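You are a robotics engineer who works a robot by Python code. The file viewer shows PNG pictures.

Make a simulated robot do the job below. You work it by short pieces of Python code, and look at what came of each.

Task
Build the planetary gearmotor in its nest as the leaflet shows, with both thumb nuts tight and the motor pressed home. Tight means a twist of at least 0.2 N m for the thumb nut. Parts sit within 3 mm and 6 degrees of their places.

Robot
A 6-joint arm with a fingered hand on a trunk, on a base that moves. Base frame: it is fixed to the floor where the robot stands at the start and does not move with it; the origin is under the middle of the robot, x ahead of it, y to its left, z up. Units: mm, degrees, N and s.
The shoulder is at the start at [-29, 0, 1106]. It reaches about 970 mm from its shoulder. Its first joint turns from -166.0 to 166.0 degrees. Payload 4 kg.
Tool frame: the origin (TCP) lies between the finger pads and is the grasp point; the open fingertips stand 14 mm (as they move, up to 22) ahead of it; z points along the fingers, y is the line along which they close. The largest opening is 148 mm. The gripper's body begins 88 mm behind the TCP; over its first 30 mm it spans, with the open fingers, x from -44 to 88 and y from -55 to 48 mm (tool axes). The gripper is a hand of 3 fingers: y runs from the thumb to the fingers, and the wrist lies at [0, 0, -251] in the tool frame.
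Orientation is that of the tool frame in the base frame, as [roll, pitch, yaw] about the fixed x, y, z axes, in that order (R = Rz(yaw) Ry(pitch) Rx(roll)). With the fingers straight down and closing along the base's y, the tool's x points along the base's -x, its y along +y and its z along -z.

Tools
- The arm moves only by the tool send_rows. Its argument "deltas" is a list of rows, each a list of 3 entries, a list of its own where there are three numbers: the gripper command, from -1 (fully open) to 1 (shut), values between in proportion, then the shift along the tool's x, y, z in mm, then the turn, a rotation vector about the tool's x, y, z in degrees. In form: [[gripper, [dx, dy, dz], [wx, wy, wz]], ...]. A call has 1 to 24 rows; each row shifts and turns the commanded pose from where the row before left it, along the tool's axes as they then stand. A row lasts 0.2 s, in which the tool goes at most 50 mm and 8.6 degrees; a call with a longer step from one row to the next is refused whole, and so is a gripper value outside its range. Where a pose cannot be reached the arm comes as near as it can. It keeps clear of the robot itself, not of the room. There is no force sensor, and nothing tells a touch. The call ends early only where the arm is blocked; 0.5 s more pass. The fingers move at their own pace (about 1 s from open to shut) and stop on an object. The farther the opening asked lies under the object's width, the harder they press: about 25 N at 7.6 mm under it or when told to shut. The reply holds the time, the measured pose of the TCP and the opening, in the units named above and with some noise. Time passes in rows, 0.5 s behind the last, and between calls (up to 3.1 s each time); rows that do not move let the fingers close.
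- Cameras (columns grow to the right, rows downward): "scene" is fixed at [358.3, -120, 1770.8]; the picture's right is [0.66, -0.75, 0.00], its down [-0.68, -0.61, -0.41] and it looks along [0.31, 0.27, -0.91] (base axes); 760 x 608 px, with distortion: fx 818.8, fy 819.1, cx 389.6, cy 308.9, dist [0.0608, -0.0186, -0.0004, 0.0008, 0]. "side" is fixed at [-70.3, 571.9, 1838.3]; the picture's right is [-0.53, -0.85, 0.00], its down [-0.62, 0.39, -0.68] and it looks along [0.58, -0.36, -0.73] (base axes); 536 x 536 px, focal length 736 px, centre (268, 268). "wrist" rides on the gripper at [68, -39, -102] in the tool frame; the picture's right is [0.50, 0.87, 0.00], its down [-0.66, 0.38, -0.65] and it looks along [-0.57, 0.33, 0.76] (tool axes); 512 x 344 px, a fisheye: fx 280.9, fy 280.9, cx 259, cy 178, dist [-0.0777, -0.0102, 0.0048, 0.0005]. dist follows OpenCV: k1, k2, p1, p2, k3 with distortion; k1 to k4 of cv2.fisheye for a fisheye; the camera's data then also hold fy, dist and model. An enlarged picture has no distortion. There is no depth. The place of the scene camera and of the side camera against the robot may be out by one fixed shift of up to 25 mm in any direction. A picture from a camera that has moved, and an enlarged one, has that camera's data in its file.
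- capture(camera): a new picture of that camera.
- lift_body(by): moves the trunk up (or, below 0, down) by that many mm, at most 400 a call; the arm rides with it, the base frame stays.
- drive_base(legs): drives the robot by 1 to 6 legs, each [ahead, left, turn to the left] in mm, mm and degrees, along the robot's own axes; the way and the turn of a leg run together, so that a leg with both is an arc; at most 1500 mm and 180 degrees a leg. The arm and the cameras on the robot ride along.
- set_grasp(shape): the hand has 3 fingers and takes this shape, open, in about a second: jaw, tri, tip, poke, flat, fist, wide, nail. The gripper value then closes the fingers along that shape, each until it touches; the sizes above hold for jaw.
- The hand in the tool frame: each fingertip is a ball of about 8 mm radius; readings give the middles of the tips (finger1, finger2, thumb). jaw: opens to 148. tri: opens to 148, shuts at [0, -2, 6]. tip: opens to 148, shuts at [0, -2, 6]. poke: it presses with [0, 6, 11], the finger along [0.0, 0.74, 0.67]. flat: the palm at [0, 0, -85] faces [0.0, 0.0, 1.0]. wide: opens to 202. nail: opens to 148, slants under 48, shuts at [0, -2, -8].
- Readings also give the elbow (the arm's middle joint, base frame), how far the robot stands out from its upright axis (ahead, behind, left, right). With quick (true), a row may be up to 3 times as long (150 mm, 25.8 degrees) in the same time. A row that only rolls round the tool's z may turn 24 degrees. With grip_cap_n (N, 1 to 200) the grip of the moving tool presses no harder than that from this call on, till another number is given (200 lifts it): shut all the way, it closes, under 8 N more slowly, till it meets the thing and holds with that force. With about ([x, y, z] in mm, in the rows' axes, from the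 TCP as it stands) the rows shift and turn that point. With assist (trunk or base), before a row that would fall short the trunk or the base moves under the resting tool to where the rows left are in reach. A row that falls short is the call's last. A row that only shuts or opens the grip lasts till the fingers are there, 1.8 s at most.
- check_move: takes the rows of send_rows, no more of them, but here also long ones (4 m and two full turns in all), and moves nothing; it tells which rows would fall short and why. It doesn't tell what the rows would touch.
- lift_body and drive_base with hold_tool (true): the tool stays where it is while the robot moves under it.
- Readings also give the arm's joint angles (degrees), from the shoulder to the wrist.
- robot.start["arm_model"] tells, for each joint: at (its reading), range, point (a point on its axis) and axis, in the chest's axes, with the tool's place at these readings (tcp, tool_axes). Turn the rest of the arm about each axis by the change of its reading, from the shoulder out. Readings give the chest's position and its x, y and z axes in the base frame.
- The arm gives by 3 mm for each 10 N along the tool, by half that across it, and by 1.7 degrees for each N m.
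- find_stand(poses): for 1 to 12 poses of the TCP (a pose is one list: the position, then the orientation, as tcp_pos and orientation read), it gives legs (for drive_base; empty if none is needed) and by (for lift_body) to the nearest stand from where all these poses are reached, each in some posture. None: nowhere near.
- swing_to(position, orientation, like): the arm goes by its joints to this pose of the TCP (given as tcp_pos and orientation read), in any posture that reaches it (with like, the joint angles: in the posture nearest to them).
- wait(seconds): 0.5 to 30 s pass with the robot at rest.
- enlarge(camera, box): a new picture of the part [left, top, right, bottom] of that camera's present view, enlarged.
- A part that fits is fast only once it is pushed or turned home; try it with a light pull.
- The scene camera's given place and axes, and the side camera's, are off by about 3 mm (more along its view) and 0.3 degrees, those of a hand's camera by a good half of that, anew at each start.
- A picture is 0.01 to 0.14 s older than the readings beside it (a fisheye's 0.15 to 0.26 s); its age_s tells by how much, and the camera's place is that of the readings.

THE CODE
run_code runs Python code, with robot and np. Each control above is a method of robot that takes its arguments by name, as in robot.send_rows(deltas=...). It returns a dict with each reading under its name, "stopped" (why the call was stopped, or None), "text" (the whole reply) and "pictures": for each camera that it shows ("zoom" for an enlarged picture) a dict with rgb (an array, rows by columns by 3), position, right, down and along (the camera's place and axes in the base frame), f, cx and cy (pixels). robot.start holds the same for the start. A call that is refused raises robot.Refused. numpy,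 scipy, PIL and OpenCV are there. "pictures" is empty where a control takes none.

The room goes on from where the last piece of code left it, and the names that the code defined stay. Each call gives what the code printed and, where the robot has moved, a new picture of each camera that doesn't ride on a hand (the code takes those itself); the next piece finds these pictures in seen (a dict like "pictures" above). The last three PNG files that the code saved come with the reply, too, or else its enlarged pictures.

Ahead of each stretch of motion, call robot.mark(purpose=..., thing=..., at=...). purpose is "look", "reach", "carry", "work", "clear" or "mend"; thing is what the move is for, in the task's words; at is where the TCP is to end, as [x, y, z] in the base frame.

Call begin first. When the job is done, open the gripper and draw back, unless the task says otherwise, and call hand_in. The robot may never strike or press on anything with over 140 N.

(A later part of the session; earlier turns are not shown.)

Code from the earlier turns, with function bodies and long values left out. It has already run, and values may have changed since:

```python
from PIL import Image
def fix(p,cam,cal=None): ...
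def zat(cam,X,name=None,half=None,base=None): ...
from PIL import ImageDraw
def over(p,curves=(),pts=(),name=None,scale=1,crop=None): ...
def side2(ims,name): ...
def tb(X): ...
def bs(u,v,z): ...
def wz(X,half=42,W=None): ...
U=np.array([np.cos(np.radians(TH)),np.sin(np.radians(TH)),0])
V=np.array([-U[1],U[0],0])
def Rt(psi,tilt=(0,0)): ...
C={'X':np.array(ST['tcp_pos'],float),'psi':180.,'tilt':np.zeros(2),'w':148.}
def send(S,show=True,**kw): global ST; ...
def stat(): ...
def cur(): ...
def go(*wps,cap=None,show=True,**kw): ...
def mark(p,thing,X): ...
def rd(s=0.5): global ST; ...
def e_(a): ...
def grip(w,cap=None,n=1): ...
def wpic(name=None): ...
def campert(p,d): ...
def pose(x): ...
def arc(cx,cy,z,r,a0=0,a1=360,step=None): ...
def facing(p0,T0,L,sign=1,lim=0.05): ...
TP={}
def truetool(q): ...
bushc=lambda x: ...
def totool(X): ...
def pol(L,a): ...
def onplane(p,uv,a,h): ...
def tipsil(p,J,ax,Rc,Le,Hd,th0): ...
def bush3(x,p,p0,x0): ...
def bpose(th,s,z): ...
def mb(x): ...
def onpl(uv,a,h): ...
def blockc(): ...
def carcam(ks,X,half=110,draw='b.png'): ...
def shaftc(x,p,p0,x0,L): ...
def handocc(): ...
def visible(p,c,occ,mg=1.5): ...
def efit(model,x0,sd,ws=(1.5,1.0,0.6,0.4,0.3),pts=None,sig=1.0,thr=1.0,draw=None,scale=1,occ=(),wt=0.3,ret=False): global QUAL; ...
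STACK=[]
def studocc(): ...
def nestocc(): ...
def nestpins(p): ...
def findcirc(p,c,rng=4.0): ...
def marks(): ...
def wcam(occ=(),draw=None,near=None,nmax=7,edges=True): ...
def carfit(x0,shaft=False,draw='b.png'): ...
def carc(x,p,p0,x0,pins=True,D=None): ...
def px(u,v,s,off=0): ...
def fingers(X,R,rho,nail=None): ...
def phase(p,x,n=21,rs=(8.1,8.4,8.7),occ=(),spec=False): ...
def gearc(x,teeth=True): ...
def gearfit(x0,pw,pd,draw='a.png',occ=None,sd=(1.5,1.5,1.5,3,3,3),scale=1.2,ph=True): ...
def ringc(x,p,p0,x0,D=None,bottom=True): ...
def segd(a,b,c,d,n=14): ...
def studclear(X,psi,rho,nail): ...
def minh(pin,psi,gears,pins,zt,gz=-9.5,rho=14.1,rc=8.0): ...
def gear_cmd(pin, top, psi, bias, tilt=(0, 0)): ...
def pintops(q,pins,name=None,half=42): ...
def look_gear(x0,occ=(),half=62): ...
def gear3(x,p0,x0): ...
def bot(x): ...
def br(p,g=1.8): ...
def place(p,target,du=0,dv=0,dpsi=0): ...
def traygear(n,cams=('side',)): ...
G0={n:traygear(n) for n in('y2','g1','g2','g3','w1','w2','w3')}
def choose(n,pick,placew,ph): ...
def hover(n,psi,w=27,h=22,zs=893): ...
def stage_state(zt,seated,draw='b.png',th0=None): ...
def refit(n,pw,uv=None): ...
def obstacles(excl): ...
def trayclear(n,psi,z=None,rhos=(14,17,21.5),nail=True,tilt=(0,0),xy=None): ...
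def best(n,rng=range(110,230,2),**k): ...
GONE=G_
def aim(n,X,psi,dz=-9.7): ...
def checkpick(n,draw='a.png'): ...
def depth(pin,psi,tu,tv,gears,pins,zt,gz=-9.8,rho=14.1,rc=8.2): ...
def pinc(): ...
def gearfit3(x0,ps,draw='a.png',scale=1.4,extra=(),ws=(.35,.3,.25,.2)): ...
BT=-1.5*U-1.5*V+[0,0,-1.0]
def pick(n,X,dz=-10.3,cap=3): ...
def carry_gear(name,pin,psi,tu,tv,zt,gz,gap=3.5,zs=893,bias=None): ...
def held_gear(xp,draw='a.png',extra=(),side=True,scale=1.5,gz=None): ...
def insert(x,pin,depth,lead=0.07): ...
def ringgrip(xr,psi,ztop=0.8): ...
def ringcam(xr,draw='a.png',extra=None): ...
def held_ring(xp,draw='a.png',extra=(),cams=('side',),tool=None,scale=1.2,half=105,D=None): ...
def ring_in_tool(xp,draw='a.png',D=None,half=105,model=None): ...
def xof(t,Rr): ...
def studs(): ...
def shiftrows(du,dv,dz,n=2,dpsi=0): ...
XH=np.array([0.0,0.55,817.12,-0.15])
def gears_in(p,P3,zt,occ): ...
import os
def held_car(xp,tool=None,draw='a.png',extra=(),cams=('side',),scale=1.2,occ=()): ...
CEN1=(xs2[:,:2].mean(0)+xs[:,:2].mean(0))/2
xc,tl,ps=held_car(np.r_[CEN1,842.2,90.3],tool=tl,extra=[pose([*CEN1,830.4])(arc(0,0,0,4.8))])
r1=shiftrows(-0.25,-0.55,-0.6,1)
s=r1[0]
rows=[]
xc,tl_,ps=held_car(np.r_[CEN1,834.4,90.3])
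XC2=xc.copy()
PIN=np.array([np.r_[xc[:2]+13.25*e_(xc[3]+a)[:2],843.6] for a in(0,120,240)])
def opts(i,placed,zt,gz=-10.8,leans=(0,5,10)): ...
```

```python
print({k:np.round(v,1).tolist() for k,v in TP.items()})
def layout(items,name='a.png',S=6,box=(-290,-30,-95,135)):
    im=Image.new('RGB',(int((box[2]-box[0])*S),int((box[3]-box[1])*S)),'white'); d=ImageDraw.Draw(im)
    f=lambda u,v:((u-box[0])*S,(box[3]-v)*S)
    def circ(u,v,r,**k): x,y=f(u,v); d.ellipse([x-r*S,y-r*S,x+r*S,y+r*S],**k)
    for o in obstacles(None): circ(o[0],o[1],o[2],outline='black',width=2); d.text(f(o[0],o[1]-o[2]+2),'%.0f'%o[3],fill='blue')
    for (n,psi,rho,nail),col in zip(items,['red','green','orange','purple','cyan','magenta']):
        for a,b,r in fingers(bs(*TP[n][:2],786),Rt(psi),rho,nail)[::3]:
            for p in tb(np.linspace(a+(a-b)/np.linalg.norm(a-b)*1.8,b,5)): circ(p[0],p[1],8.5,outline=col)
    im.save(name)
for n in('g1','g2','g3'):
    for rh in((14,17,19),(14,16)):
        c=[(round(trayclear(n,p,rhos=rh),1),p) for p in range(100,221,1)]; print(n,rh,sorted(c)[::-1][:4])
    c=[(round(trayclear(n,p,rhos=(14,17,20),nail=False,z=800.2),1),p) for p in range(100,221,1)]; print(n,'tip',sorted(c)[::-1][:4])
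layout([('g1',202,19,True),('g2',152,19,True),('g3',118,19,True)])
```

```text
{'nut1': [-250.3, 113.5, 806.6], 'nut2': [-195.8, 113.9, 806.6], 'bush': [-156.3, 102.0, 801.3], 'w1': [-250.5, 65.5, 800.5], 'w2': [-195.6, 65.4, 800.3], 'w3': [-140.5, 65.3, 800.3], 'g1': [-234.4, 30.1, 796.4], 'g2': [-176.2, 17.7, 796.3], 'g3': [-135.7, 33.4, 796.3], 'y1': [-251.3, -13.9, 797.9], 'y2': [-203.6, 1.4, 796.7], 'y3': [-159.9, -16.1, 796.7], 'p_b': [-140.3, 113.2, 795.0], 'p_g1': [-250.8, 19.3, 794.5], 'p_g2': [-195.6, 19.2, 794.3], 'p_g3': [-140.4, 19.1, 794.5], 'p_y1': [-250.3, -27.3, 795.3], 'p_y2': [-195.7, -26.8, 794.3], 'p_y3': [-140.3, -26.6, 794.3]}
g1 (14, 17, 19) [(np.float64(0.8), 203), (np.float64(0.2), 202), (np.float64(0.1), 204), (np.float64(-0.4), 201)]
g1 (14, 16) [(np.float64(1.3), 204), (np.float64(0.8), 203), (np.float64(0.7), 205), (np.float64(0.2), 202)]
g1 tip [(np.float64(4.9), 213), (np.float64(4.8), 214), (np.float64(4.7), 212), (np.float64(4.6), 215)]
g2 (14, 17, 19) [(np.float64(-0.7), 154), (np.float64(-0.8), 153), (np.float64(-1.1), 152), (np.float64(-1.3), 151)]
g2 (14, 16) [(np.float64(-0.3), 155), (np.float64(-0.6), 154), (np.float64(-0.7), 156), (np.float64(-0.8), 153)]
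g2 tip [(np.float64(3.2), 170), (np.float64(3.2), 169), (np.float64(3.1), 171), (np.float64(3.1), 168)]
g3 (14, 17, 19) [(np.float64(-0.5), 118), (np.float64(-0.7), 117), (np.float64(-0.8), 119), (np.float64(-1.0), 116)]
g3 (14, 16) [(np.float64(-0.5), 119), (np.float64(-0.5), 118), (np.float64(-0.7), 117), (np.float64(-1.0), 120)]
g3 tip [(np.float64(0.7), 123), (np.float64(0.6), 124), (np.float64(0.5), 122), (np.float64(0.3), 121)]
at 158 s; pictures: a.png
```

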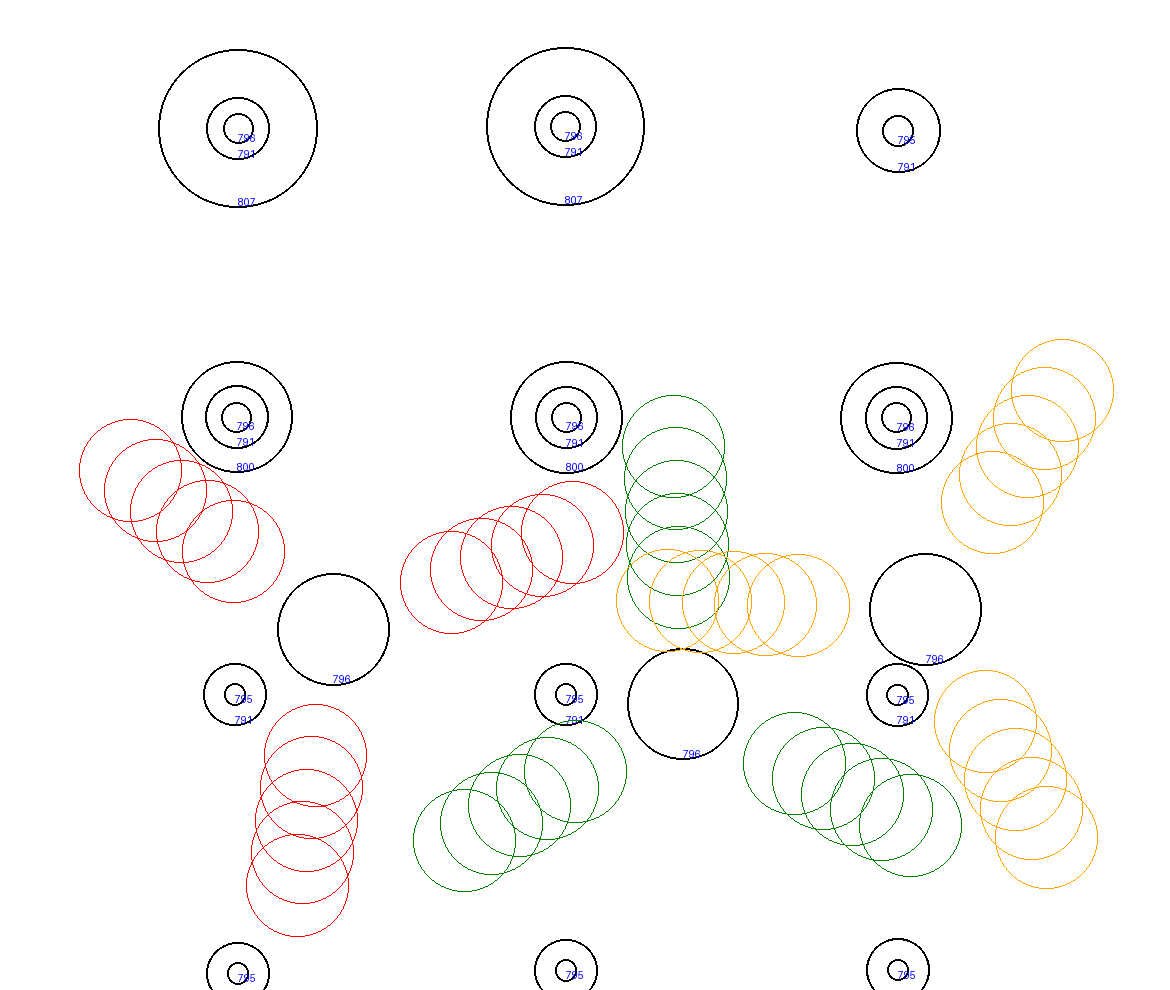

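```python
def bestoff(n,psis,gone=(),rho=20.):
    added=[g for g in gone if g not in GONE]; GONE.update(added); res=[]
    for p in psis:
        for du in np.arange(-3,3.1,1):
            for dv in np.arange(-3,3.1,1):
                xy=TP[n][:2]+[du,dv]; c=trayclear(n,p,rhos=(14.3,17,rho),xy=xy)
                own=min(np.linalg.norm(xy+(rho+1.5)*e_(p+a)[:2]-TP[n][:2])-9.1-8.5 for a in(-60,60,180))
                res.append((round(min(c,own)-0.15*np.hypot(du,dv),1),p,du,dv,round(c,1),round(own,1)))
    for g in added: GONE.discard(g)
    return [tuple(float(v) for v in r) for r in sorted(res)[::-1][:4]]
print(bestoff('g2',range(148,162,2))); print(bestoff('g3',range(112,130,2),['g2'])); print(bestoff('g1',range(198,210,2),['g2','g3']))
def search(i,placed,zt,psis,gz=-11.,need=2.):
    res=[]
    for psi in psis:
        for tu in range(-12,13,3):
            for tv in range(-9,10,3):
                if np.hypot(tu,tv)>12.5: continue
                e,sc=depth(PIN[i],psi,tu,tv,[PIN[k] for k in placed],[PIN[k] for k in range(3) if k!=i and k not in placed],zt,gz)
                if sc>=1.5: res.append((round(min(e,need+1)-0.2*np.hypot(tu,tv),2),psi,tu,tv,e,sc))
    return [tuple(float(v) for v in r) for r in sorted(res)[::-1][:6]]
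print(search(2,[1],843.6,(152,155,158)))
```

```text
[(1.4, 154.0, 3.0, -2.0, 2.4, 1.9), (1.4, 152.0, 3.0, -2.0, 1.9, 2.0), (1.2, 154.0, 3.0, -1.0, 1.7, 2.1), (1.1, 154.0, 2.0, -2.0, 1.5, 1.9)]
[(1.7, 124.0, 2.0, -1.0, 2.5, 2.0), (1.7, 122.0, 2.0, -2.0, 2.2, 2.1), (1.6, 124.0, 2.0, 0.0, 2.3, 1.9), (1.6, 124.0, 1.0, -1.0, 1.9, 3.0)]
[(1.8, 204.0, 0.0, -3.0, 2.7, 2.3), (1.8, 202.0, -1.0, -2.0, 2.1, 2.3), (1.7, 202.0, 0.0, -3.0, 2.6, 2.2), (1.5, 204.0, 1.0, -2.0, 1.8, 1.9)]
[(0.85, 155.0, -3.0, 9.0, 2.75, 1.5), (0.7, 155.0, 0.0, 9.0, 2.5, 1.8), (0.41, 155.0, -3.0, 6.0, 1.75, 1.6), (0.35, 155.0, 3.0, 9.0, 2.25, 2.1), (0.35, 152.0, -3.0, 9.0, 2.25, 2.5), (0.34, 152.0, -6.0, 9.0, 2.5, 2.2)]
at 158 s; pictures: none, as the robot has not moved
```

```python
STACK[:]=[('dia',XH,830.2,6.),('disc',bs(*XC2[:3]),18.5,3)]
def hover2(n,psi,off=(0,0),w=24,h=22,zs=893,w1=None):
    g=bs(G0[n][0]+off[0],G0[n][1]+off[1],G0[n][2]-9.5)-BT
    mark('reach',{'y':'yellow','g':'green','w':'white'}[n[0]]+' planet gear',g)
    a={'z':zs,'v':30,'r':8,'tilt':C['tilt']*0.7}
    if w1: a['w']=w1
    go(a,{'X':np.r_[g[:2],max(zs-25,860)],'psi':psi,'tilt':(0,0),'w':w,'v':42,'r':45},{'X':g+[0,0,h],'v':18},show=False); rd(0.5)
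    return checkpick(n)
ST=robot.set_grasp(shape='nail'); C['w']=148
BT=np.array(BT); print(BT@U,BT@V,BT[2])
X=hover2('g2',154,(2.5,-1.5),zs=902,w1=110)
psn=fix(zat('scene',bs(0,0,838),half=28),'scene'); over(psn,pinc(),name='b.png');
```

```text
-1.4999999999999998 -1.5 -1.0
t=162.2 tb=[-173.77   17.22  810.8 ] psi=154.2 err(uvz)=[-1.69 -0.24  1.02] rot=[-0.18 -0.14  0.18] w=23.7 q6=-49.5 tips=[[17.6, 10.4, -8.1], [-17.6, 10.2, -8.4], [-0.4, -19.4, -7.7]]
cam [ 0.63  0.65 -1.74  0.22 -0.08 -0.02] res [0.2 0.3 1.  0.5 0.2 1.2 0.4]
true TCP [-175.1    17.57  809.91] minus command [-3.02  0.11  0.13] rot [-0.03  0.    0.09]
g2 [-176.09   17.49  796.32   14.9 ] [(239, 0.74)] moved [-0.01  0.03]
at 162 s; pictures: scene, side, a.png, b.png
```

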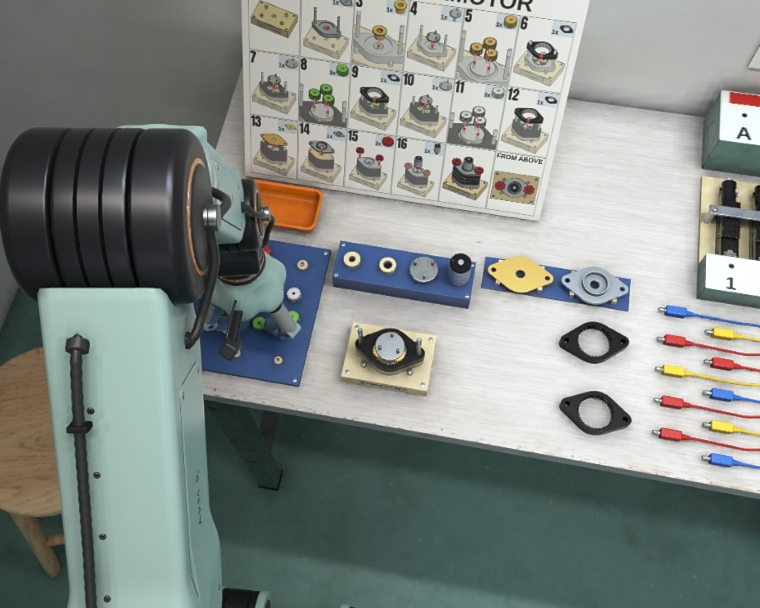

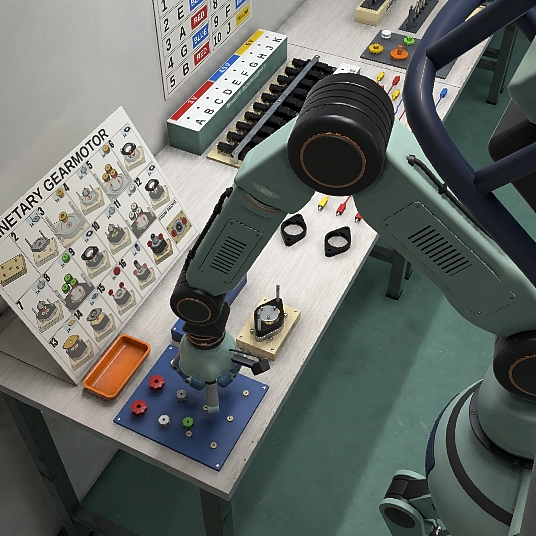

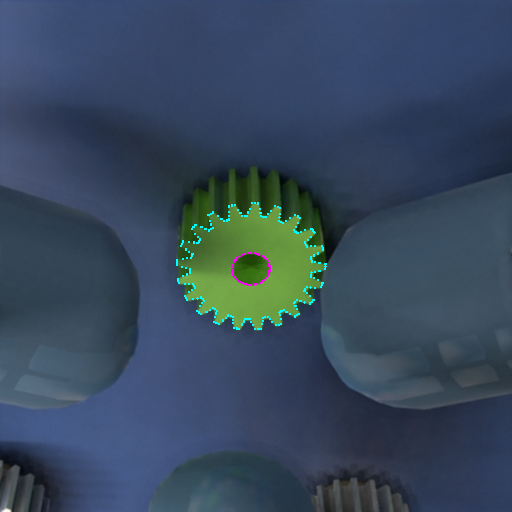

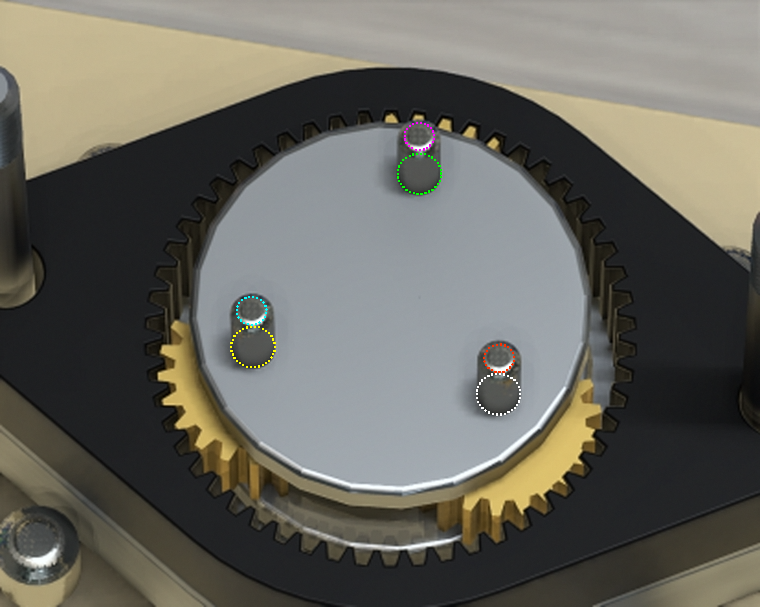

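```python
def down2(n,X,off=(0,0),dz=-10.3):
    Xt=aim(n,X,C['psi'],dz)+off[0]*U+off[1]*V
    go({'X':Xt+[0,0,13],'v':7,'r':2},{'X':Xt+[0,0,3],'v':7,'r':1},{'X':Xt,'v':3},show=False); stat()
    X=checkpick(n); print('gear in tool',Rt(C['psi']).T@(bs(*G0[n][:3])-X),'offset',tb(X+Rt(C['psi'])@[-.9,-.9,0])[:2]-G0[n][:2]); Image.fromarray(wpic()['rgb']).resize((1024,688),Image.BICUBIC).save('b.png'); return X
X=down2('g2',X,(2.3,-1.5))
```

```text
t=163.6 tb=[-173.49   12.85  785.8 ] psi=154.2 err(uvz)=[-1.52 -2.62 -0.09] rot=[-0.13 -0.05  0.18] w=23.7 q6=-49.1 tips=[[17.6, 10.4, -8.1], [-17.6, 10.2, -8.4], [-0.4, -19.4, -7.7]]
cam [ 0.73  1.92  0.43  0.2  -0.28 -0.18] res [0.5 1.7 1.8 0.5 0.9 0.7 0.2]
true TCP [-174.46   14.75  785.72] minus command [-2.49 -0.72 -0.17] rot [ 0.08 -0.07 -0.  ]
g2 [-176.16   17.36  796.4    14.81] [(251, 0.75)] moved [-0.07 -0.13]
gear in tool [ -1.61   2.67 -10.68] offset [ 2.9 -2.2]
at 164 s; pictures: scene, side, a.png, b.png
```

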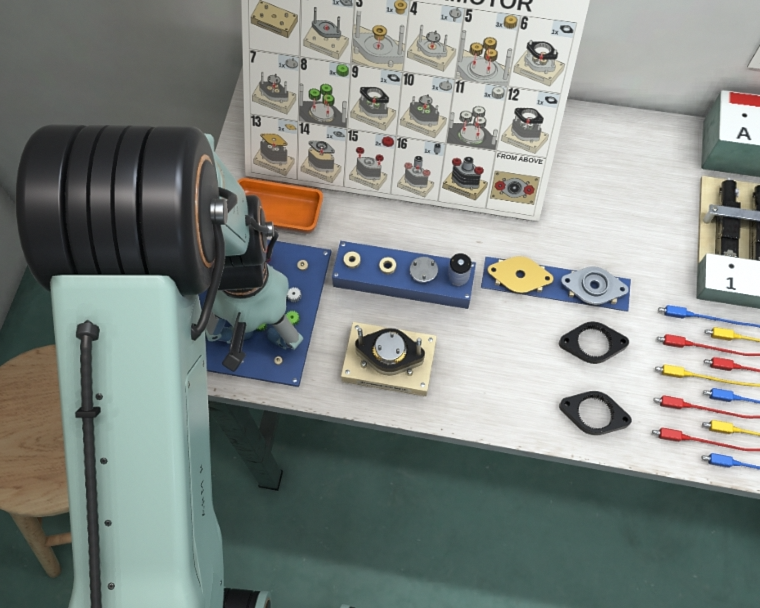

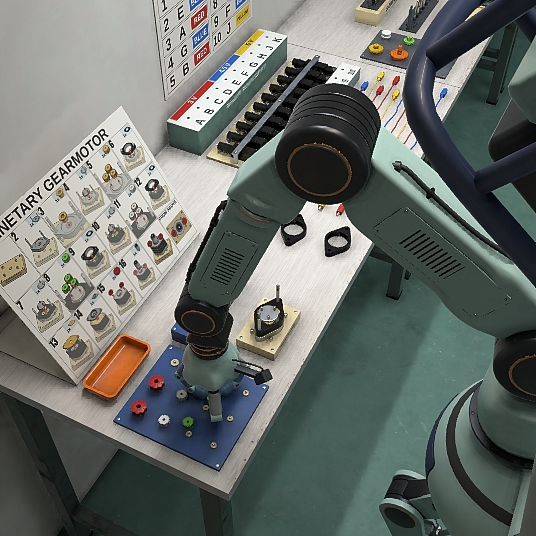

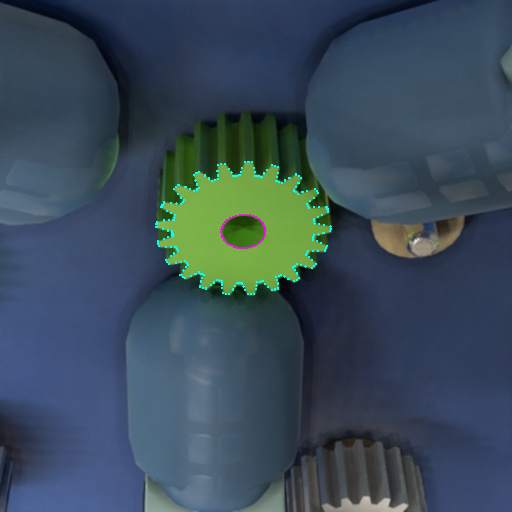

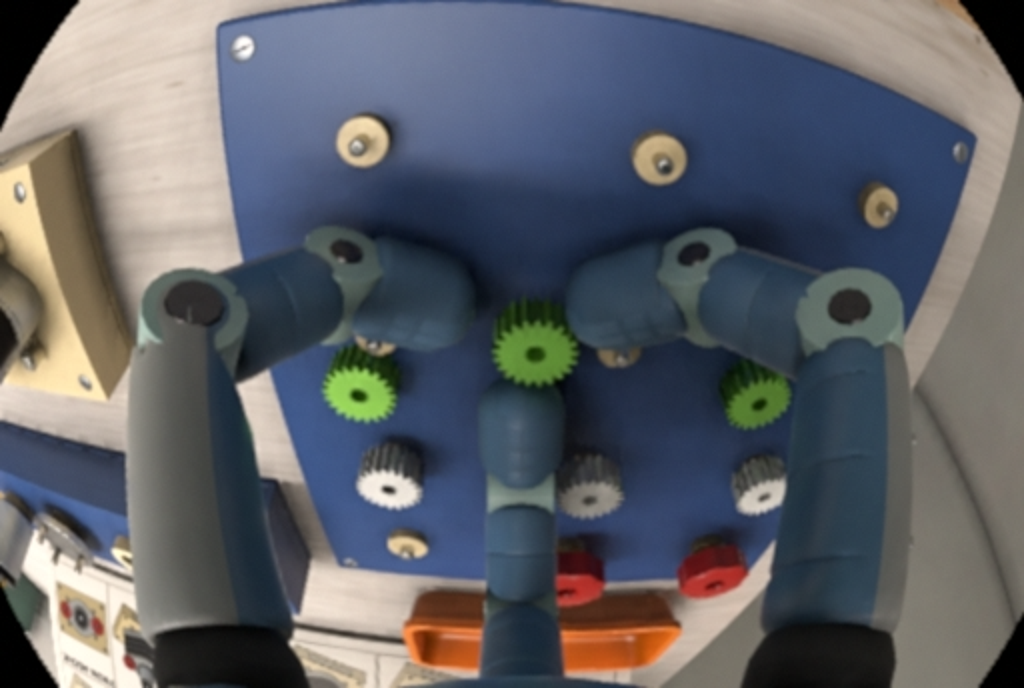

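```python
def close2(n,du=0,dv=0,dz=0,cap=3):
    if du or dv or dz: r1=shiftrows(du,dv,dz,1); r1[0][6]=20.5; send(r1,show=False,grip_cap_n=cap)
    grip(0,cap=cap); GONE.add(n)
    x,ps=held_gear(np.r_[G0[n][:4],0,0],scale=1.2,draw='b.png',gz=-11.2); return x
x=close2('g2',-1.2,1.0,0.1)
```

```text
t=165.4 tb=[-172.91   14.01  786.6 ] psi=154.2 err(uvz)=[ 0.26 -2.46  0.61] rot=[-0.18 -0.14  0.18] w=13.2 q6=-49.0 tips=[[11.7, 7.1, -7.7], [-12.3, 6.8, -7.8], [-0.5, -13.9, -7.9]]
cam [-0.38  1.33 -1.69  0.16 -0.28 -0.14] res [0.4 2.  0.1 0.8 0.9 0.2]
true TCP [-175.05   14.37  785.2 ] minus command [-1.88 -2.1  -0.79] rot [ 0.08 -0.08  0.02]
gear [-173.43   15.48  797.15   -2.26    0.83    0.92] [(395, 0.78)] bottom [-173.57   15.61  788.06]
in tool [ -1.73  -0.98 -11.95]
at 165 s; pictures: scene, side, b.png
```

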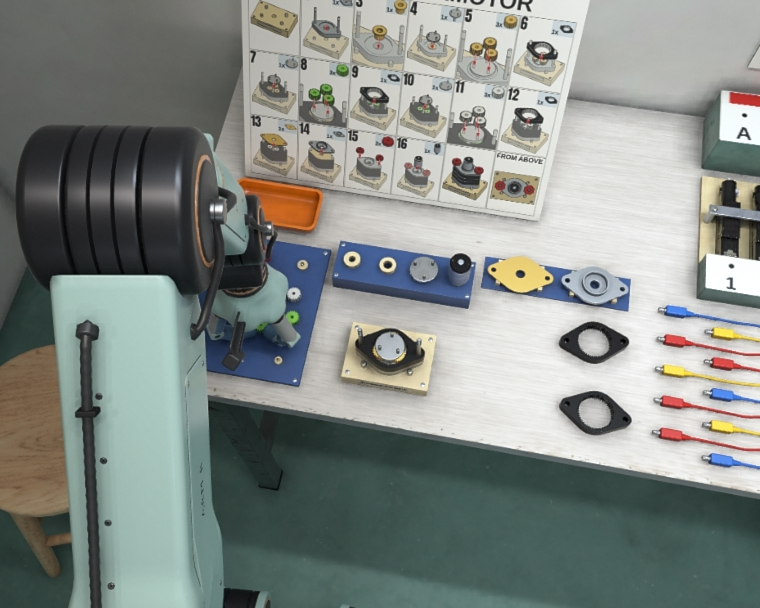

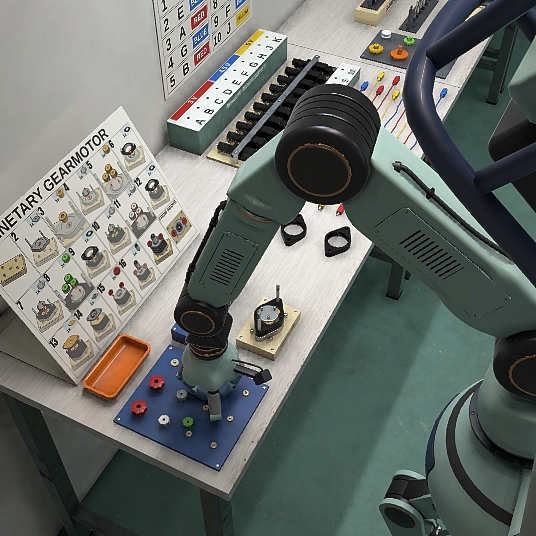

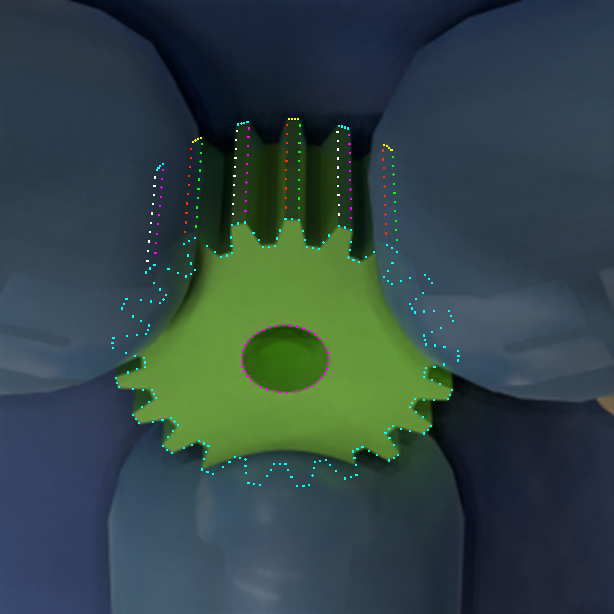

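```python
B150=-0.6*U-1.5*V+np.array([0,0,-0.3])
x,ps=carry_gear('green planet gear',PIN[1],150,0,0,843.6,-11.95,gap=3.2,bias=B150); print(PIN[1])
```

```text
t=168.9 tb=[-11.46  -6.91 844.3 ] psi=150.2 err(uvz)=[ 0.77 -2.97  0.05] rot=[0.24 0.21 0.18] w=12.7 q6=-74.2 tips=[[11.7, 7.1, -7.7], [-12.3, 6.8, -7.8], [-0.5, -13.9, -7.9]]
cam [ 0.22  0.56 -0.86  0.1   0.02 -0.06] res [3.7 0.7 1.  0.6 0.3 2.4 1.3]
true TCP [-12.7   -7.84 842.85] minus command [-0.46 -3.91 -1.4 ] rot [0.09 0.32 0.03]
gear [-11.14  -6.55 854.53  11.12   0.15   0.43] [(395, 0.73)] bottom [-11.2   -6.53 845.43]
in tool [ -1.88  -0.64 -11.68]
[-11.24  -4.86 843.6 ]
at 169 s; pictures: scene, side, a.png
```

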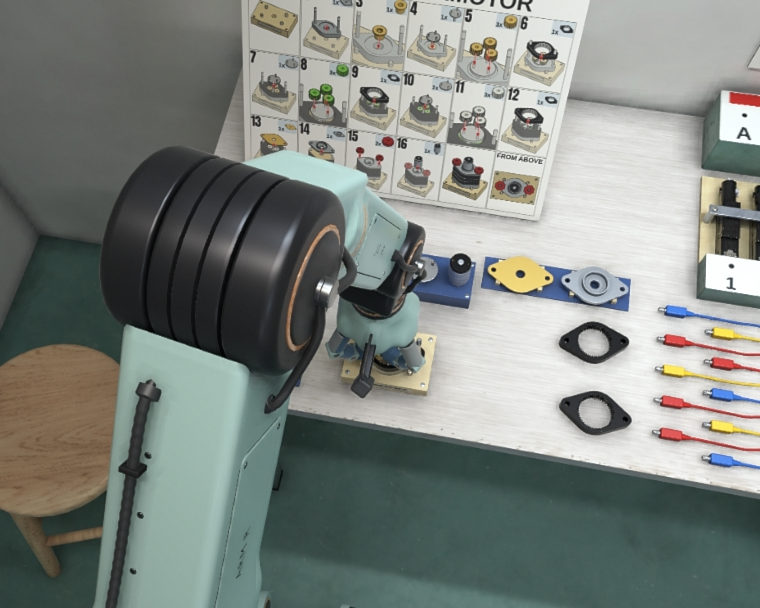

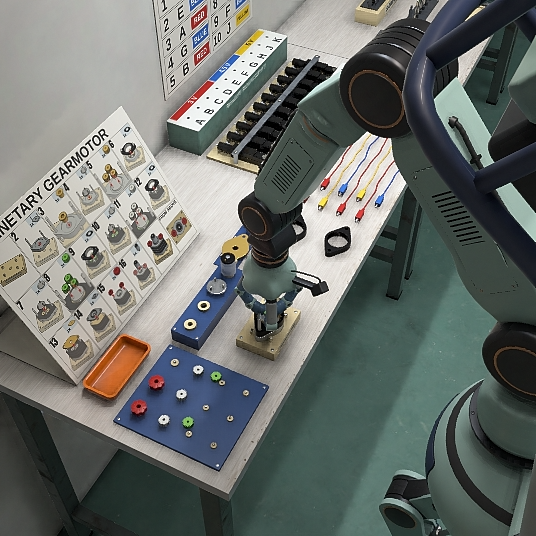

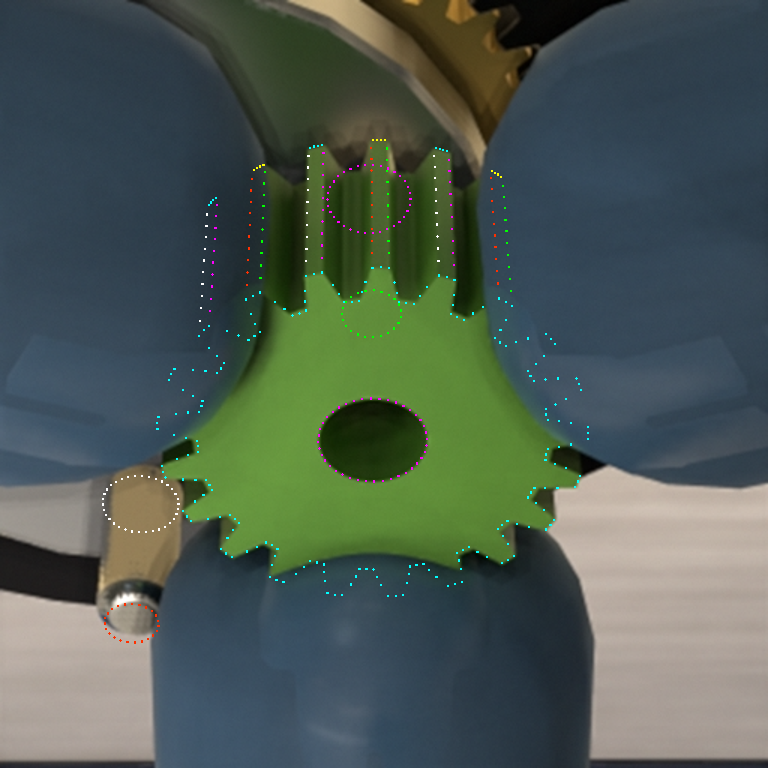

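```python
x,ps=insert(x,PIN[1]+[0,-0.4,0],3.2)
```

```text
t=170.9 tb=[-13.89  -4.15 840.4 ] psi=150.2 err(uvz)=[-1.61 -1.49  1.18] rot=[0.32 0.16 0.18] w=13.8 q6=-73.9 tips=[[12.2, 7.1, -9.1], [-13.0, 6.7, -8.6], [-0.1, -14.3, -8.7]]
cam [-0.19  1.19 -1.29  0.08  0.06 -0.15] res [3.4 0.6 1.  0.7 0.4 2.6 1.2]
true TCP [-14.09  -4.65 839.01] minus command [-1.82 -1.99 -0.21] rot [0.15 0.29 0.02]
gear [-12.47  -3.19 852.19  10.21  -1.67  -1.22] [(395, 0.76)] bottom [-12.27  -3.45 843.1 ]
in tool [ -2.08  -0.6  -13.19]
at 171 s; pictures: scene, side, a.png
```

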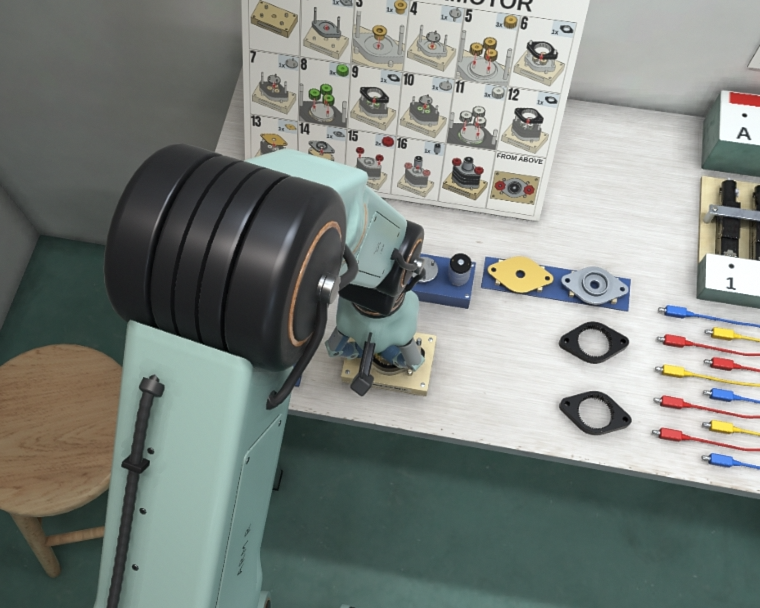

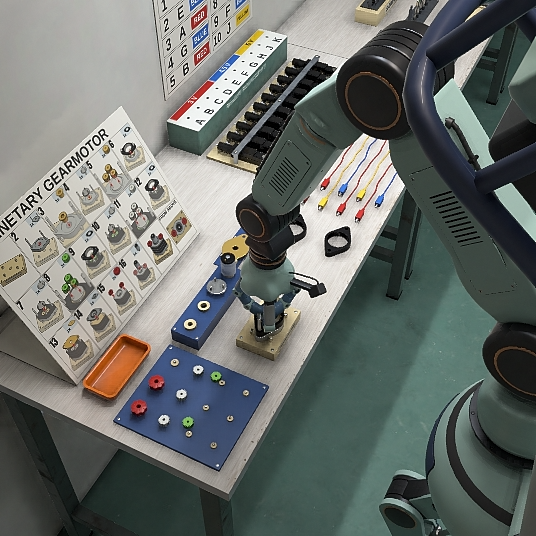

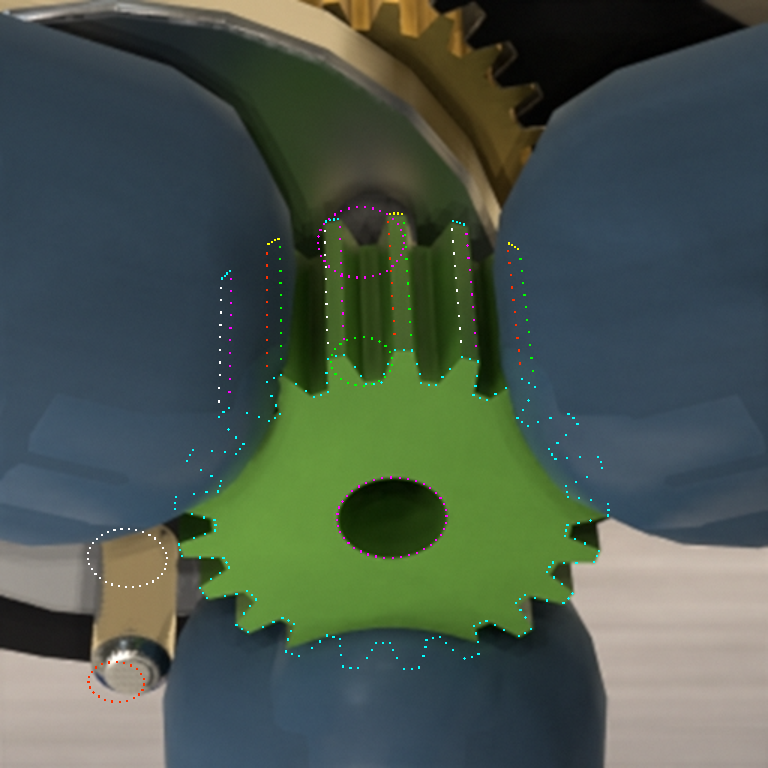

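```python
r1=shiftrows(0.7,-1.2,0.0,2); send(r1,show=False); rd(0.5)
x,ps=held_gear(x+np.r_[.7,-1.2,-.5,0,0,0],extra=pinc())
```

```text
t=172.1 tb=[-13.12  -4.62 840.  ] psi=150.2 err(uvz)=[-1.54 -0.76  0.78] rot=[0.32 0.16 0.18] w=14.0 q6=-73.8 tips=[[12.2, 7.1, -9.1], [-13.0, 6.7, -8.6], [-0.1, -14.3, -8.7]]
cam [ 0.52  1.58 -1.81  0.04  0.04 -0.11] res [3.6 0.7 0.8 0.7 0.4 2.4 1.6]
true TCP [-14.7   -5.35 838.87] minus command [-3.12 -1.49 -0.35] rot [0.13 0.3  0.  ]
gear [-13.11  -3.87 852.32  10.36  -1.14  -1.53] [(395, 0.78)] bottom [-12.87  -4.05 843.22]
in tool [ -2.07  -0.57 -13.45]
at 172 s; pictures: scene, side, a.png
```

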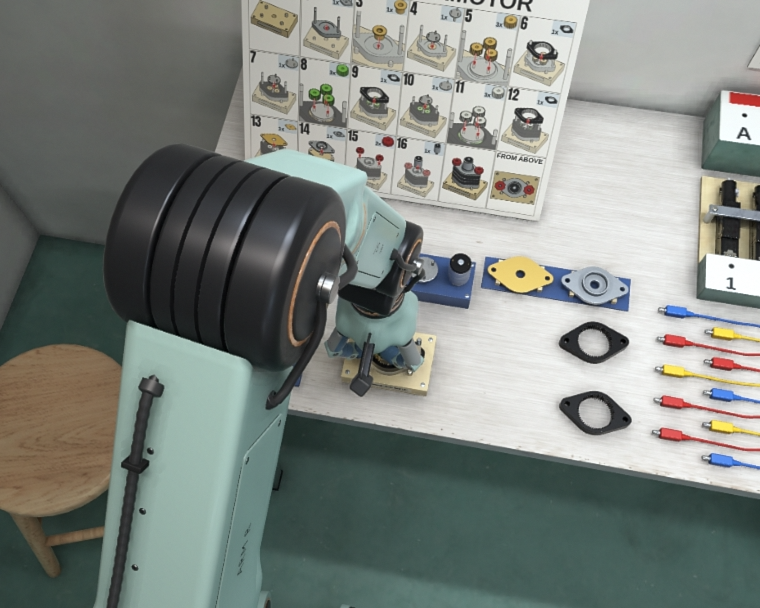

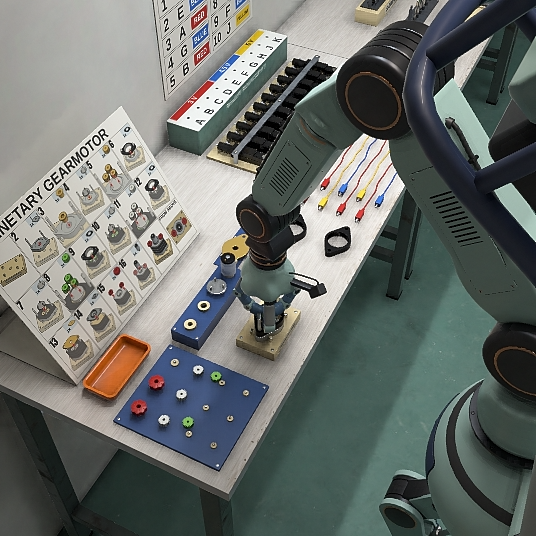

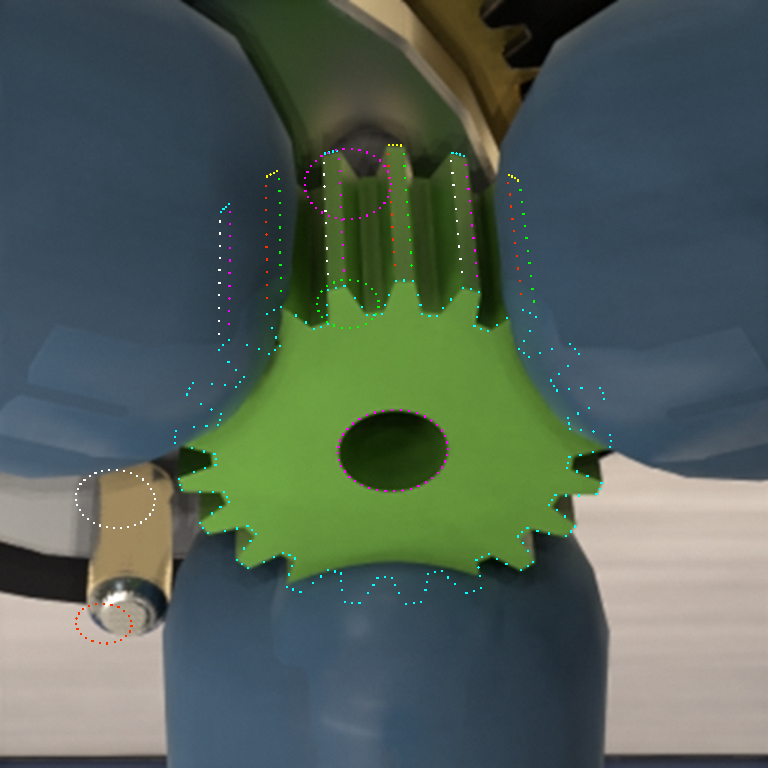

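```python
mark('mend','green planet gear',C['X']+[0,0,-3])
r1=shiftrows(0.3,-0.9,1.8,2); send(r1,show=False); rd(0.5)
x,ps=held_gear(x+np.r_[.3,-.9,1,0,0,0],extra=pinc())
W,dW,qb=wcam(occ=[('disc',bs(*x[:3]),9.5)]); pw2=campert(fix(wz(bs(*x[:3])-[0,0,10],60,W),'wrist'),dW)
pd=fix(zat('side',bs(0,0,842),half=24),'side'); psn=fix(zat('scene',bs(0,0,838),half=28),'scene')
side2([over(p,pinc()+[pose(XC2)(arc(0,0,-.45,18.4))],scale=1.2) for p in(pw2,pd,psn)],'b.png')
```

```text
t=173.4 tb=[-12.99  -6.33 841.1 ] psi=150.2 err(uvz)=[-1.71 -1.57  0.08] rot=[0.24 0.21 0.18] w=13.4 q6=-74.0 tips=[[12.5, 6.4, -8.2], [-13.0, 6.7, -8.6], [0.2, -13.9, -7.8]]
cam [ 1.84 -0.65 -1.24  0.21  0.12 -0.15] res [4.2 1.2 1.2 0.8 0.1 1.3 1.2]
true TCP [-14.34  -7.17 839.88] minus command [-3.06 -2.41 -1.14] rot [0.08 0.3  0.01]
gear [-12.71  -5.61 852.23  10.11   1.3   -0.53] [(395, 0.76)] bottom [-12.63  -5.4  843.13]
in tool [ -2.15  -0.56 -12.35]
cam [ 1.84 -0.65 -1.24  0.21  0.12 -0.15] res [4.2 1.2 1.2 0.8 0.1 1.3 1.2]
at 173 s; pictures: scene, side, a.png
```

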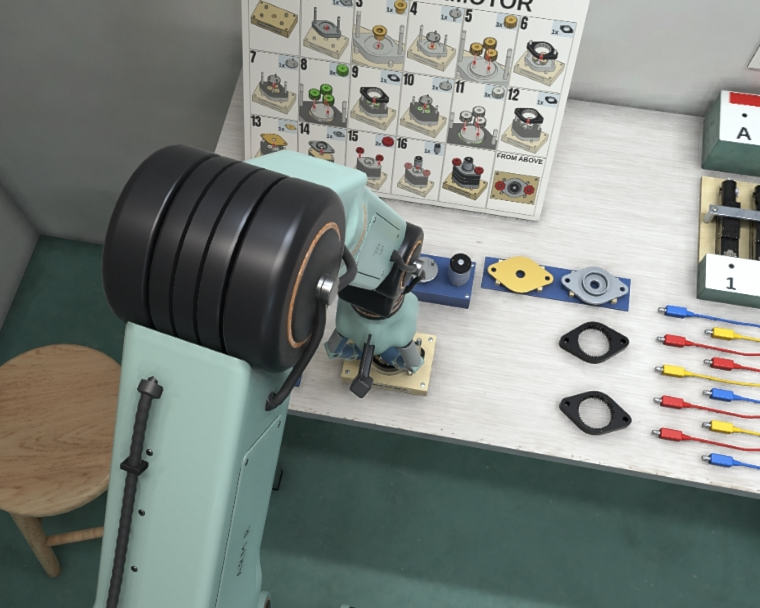

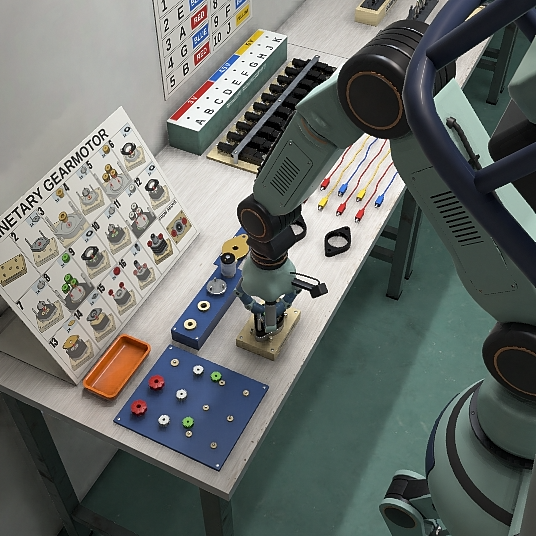

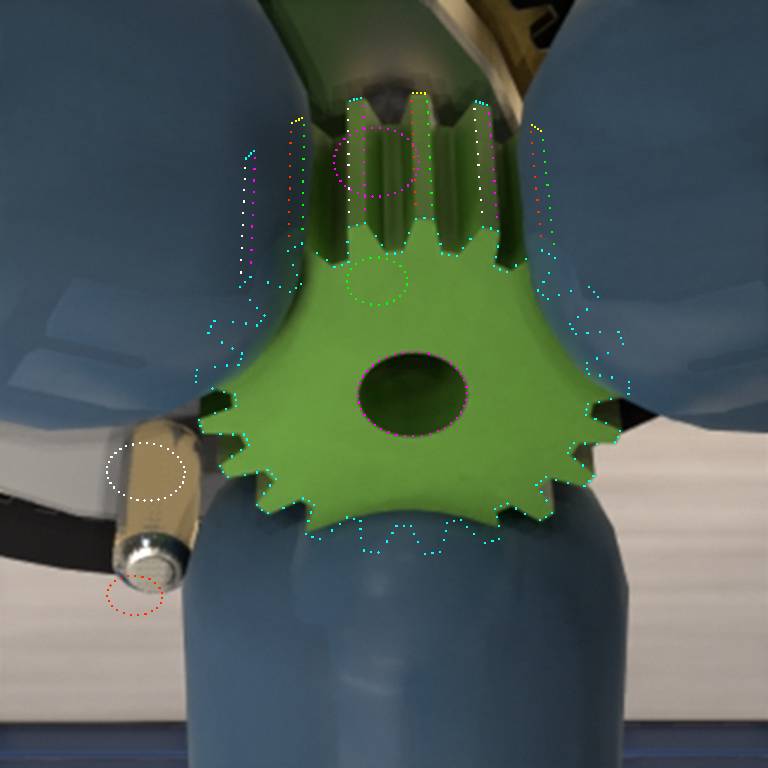

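```python
side2([over(p,pinc()+[pose(XC2)(arc(0,0,-.45,18.4))],scale=1.2) for p in(pw2,pd,psn)],'c.png')
```

```text
at 173 s; pictures: none, as the robot has not moved
```

View c.png

```text
The path c.png is not an absolute path, it should start with `/`. Maybe you meant /c.png?
```

```python
print(os.getcwd(),[(f,os.path.getsize(f)) for f in os.listdir('.') if f.endswith('png')]); print(Image.open('c.png').size)
ims=[over(p,pinc()+[pose(XC2)(arc(0,0,-.45,18.4))],scale=1.1) for p in(pw2,pd,psn)]
side2(ims[:2],'a.png'); ims[2].save('b.png')
```

```text
/workdir/runs/start0 [('a.png', 477837), ('c.png', 1385093), ('b.png', 1385093)]
(2169, 728)
at 173 s; pictures: a.png, b.png
```

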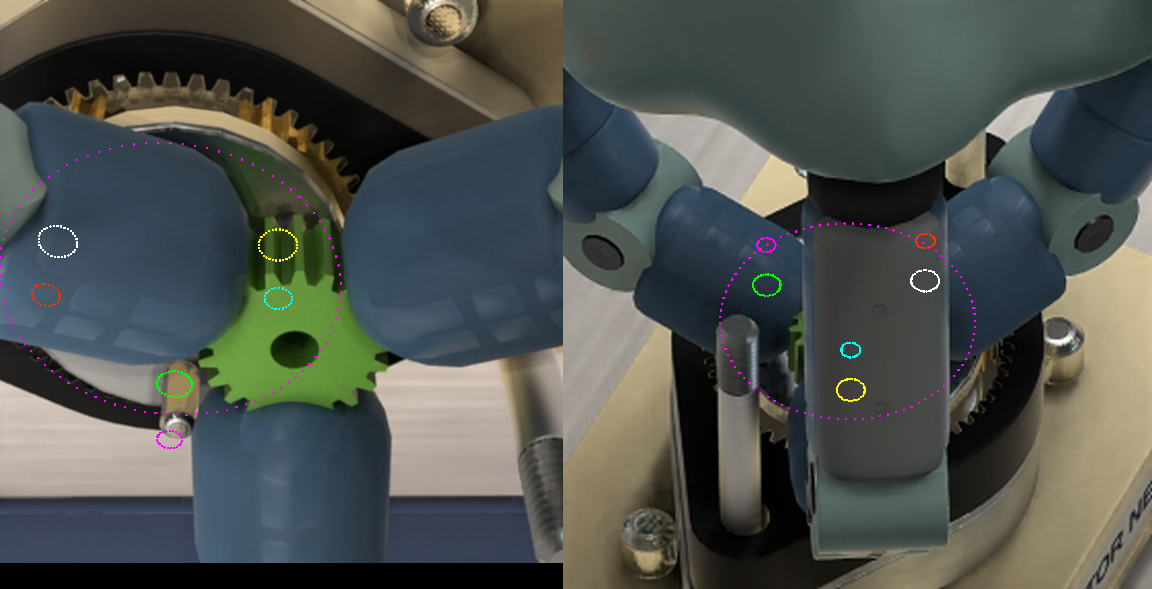

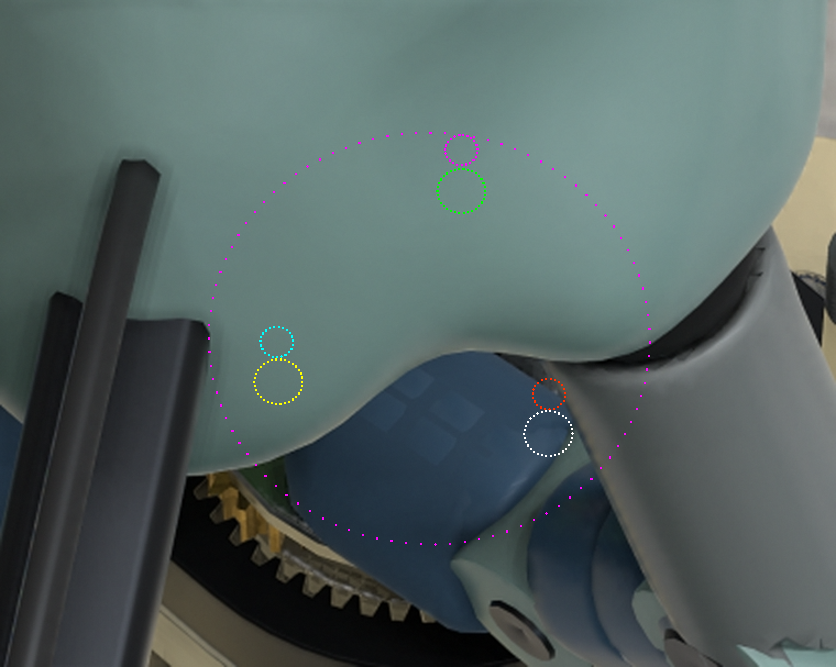

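```python
def car_under(pw,xg,x0,extra_occ=(),draw='b.png',ws=(1.2,.8,.5,.3),scale=1.6):
    O=[(t[0],t[1],t[2],t[3]-1.) if t[0]=='cap' else t for t in handocc()]+studocc()+[('disc',bs(*xg[:3]),8.6,.5),('disc',bs(*xg[:3])-[0,0,8.5],8.6,.5)]+list(extra_occ)
    x0=np.r_[x0[:4],0,0]
    def mod(x):
        T=pose(x); A=arc(0,0,0,18.4); near=[T(A[i]*17.95/18.4) for i in facing(pw,pose(x0),A,1,0.2)]
        return [(pw,carc(x,pw,pw,x0)+near)]
    xx=efit(mod,x0,[2,2,.05,4,.05,.05],ws=ws,occ=O,draw=draw,scale=scale,thr=.8)
    P3=np.array([np.r_[xx[:2]+13.25*e_(xx[3]+a)[:2],xx[2]+9] for a in(0,120,240)]); print('carrier',xx[:4],QUAL,'pins',P3[:,:2].ravel()); return xx,P3
xx,P3=car_under(pw2,x,[-0.4,-0.5,834.55,88.6])
```

```text
carrier [ -0.59  -0.83 834.55  88.82] [(95, 0.66)] pins [ -0.31  12.41 -12.19  -7.22  10.75  -7.69]
at 173 s; pictures: b.png
```

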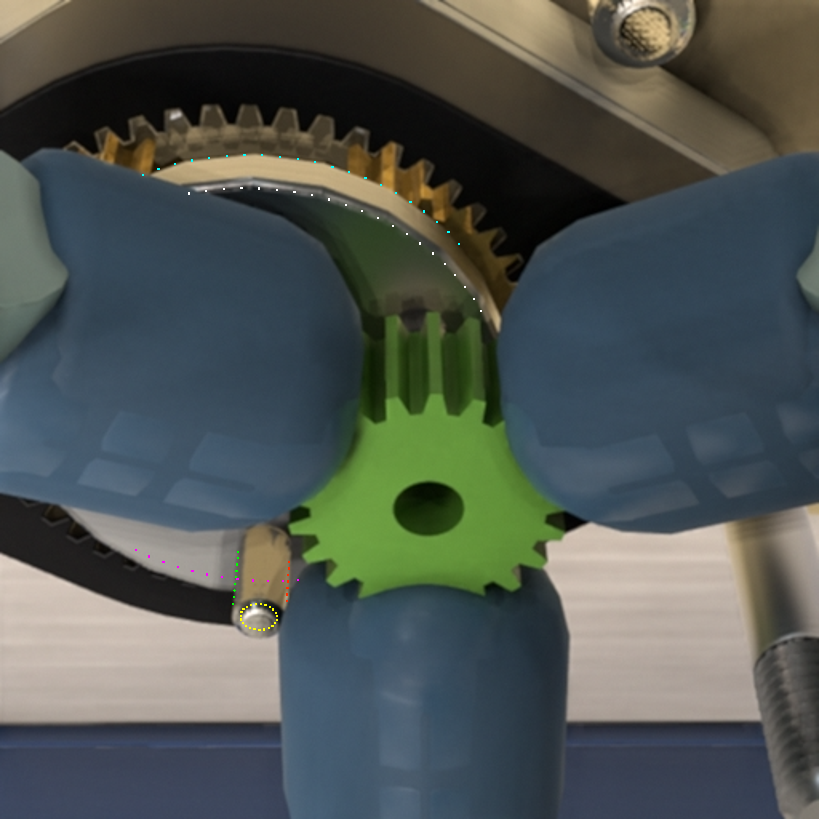

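```python
PIN=P3.copy()
r1=shiftrows(0.7,-1.5,-0.2,2); send(r1,show=False); rd(0.5)
x,ps=held_gear(x+np.r_[.7,-1.5,-.5,0,0,0],extra=pinc())
W,dW,qb=wcam(occ=[('disc',bs(*x[:3]),9.5)]); pw2=campert(fix(wz(bs(*x[:3])-[0,0,10],60,W),'wrist'),dW); xx,P3=car_under(pw2,x,xx)
```

```text
t=174.3 tb=[-12.32  -6.97 841.1 ] psi=150.2 err(uvz)=[-1.74 -0.71  0.28] rot=[0.24 0.21 0.18] w=13.4 q6=-74.2 tips=[[12.5, 6.4, -8.2], [-13.0, 6.7, -8.6], [0.2, -13.9, -7.8]]
cam [ 0.83  0.49 -2.   -0.    0.01 -0.1 ] res [4.1 1.  1.  0.7 0.3 2.5 1.1]
true TCP [-13.27  -7.96 839.52] minus command [-2.69 -1.69 -1.3 ] rot [0.09 0.3  0.04]
gear [-11.72  -6.52 852.35  10.14   0.8    0.66] [(395, 0.74)] bottom [-11.82  -6.39 843.25]
in tool [ -2.01  -0.56 -12.83]
cam [ 0.82  0.48 -2.01  0.    0.01 -0.11] res [4.1 0.8 1.  0.7 0.3 2.5 1.1]
carrier [  0.12  -1.65 834.55  89.19] [(90, 0.68)] pins [  0.31  11.6  -11.44  -8.11  11.5   -8.43]
at 174 s; pictures: scene, side, a.png, b.png
```

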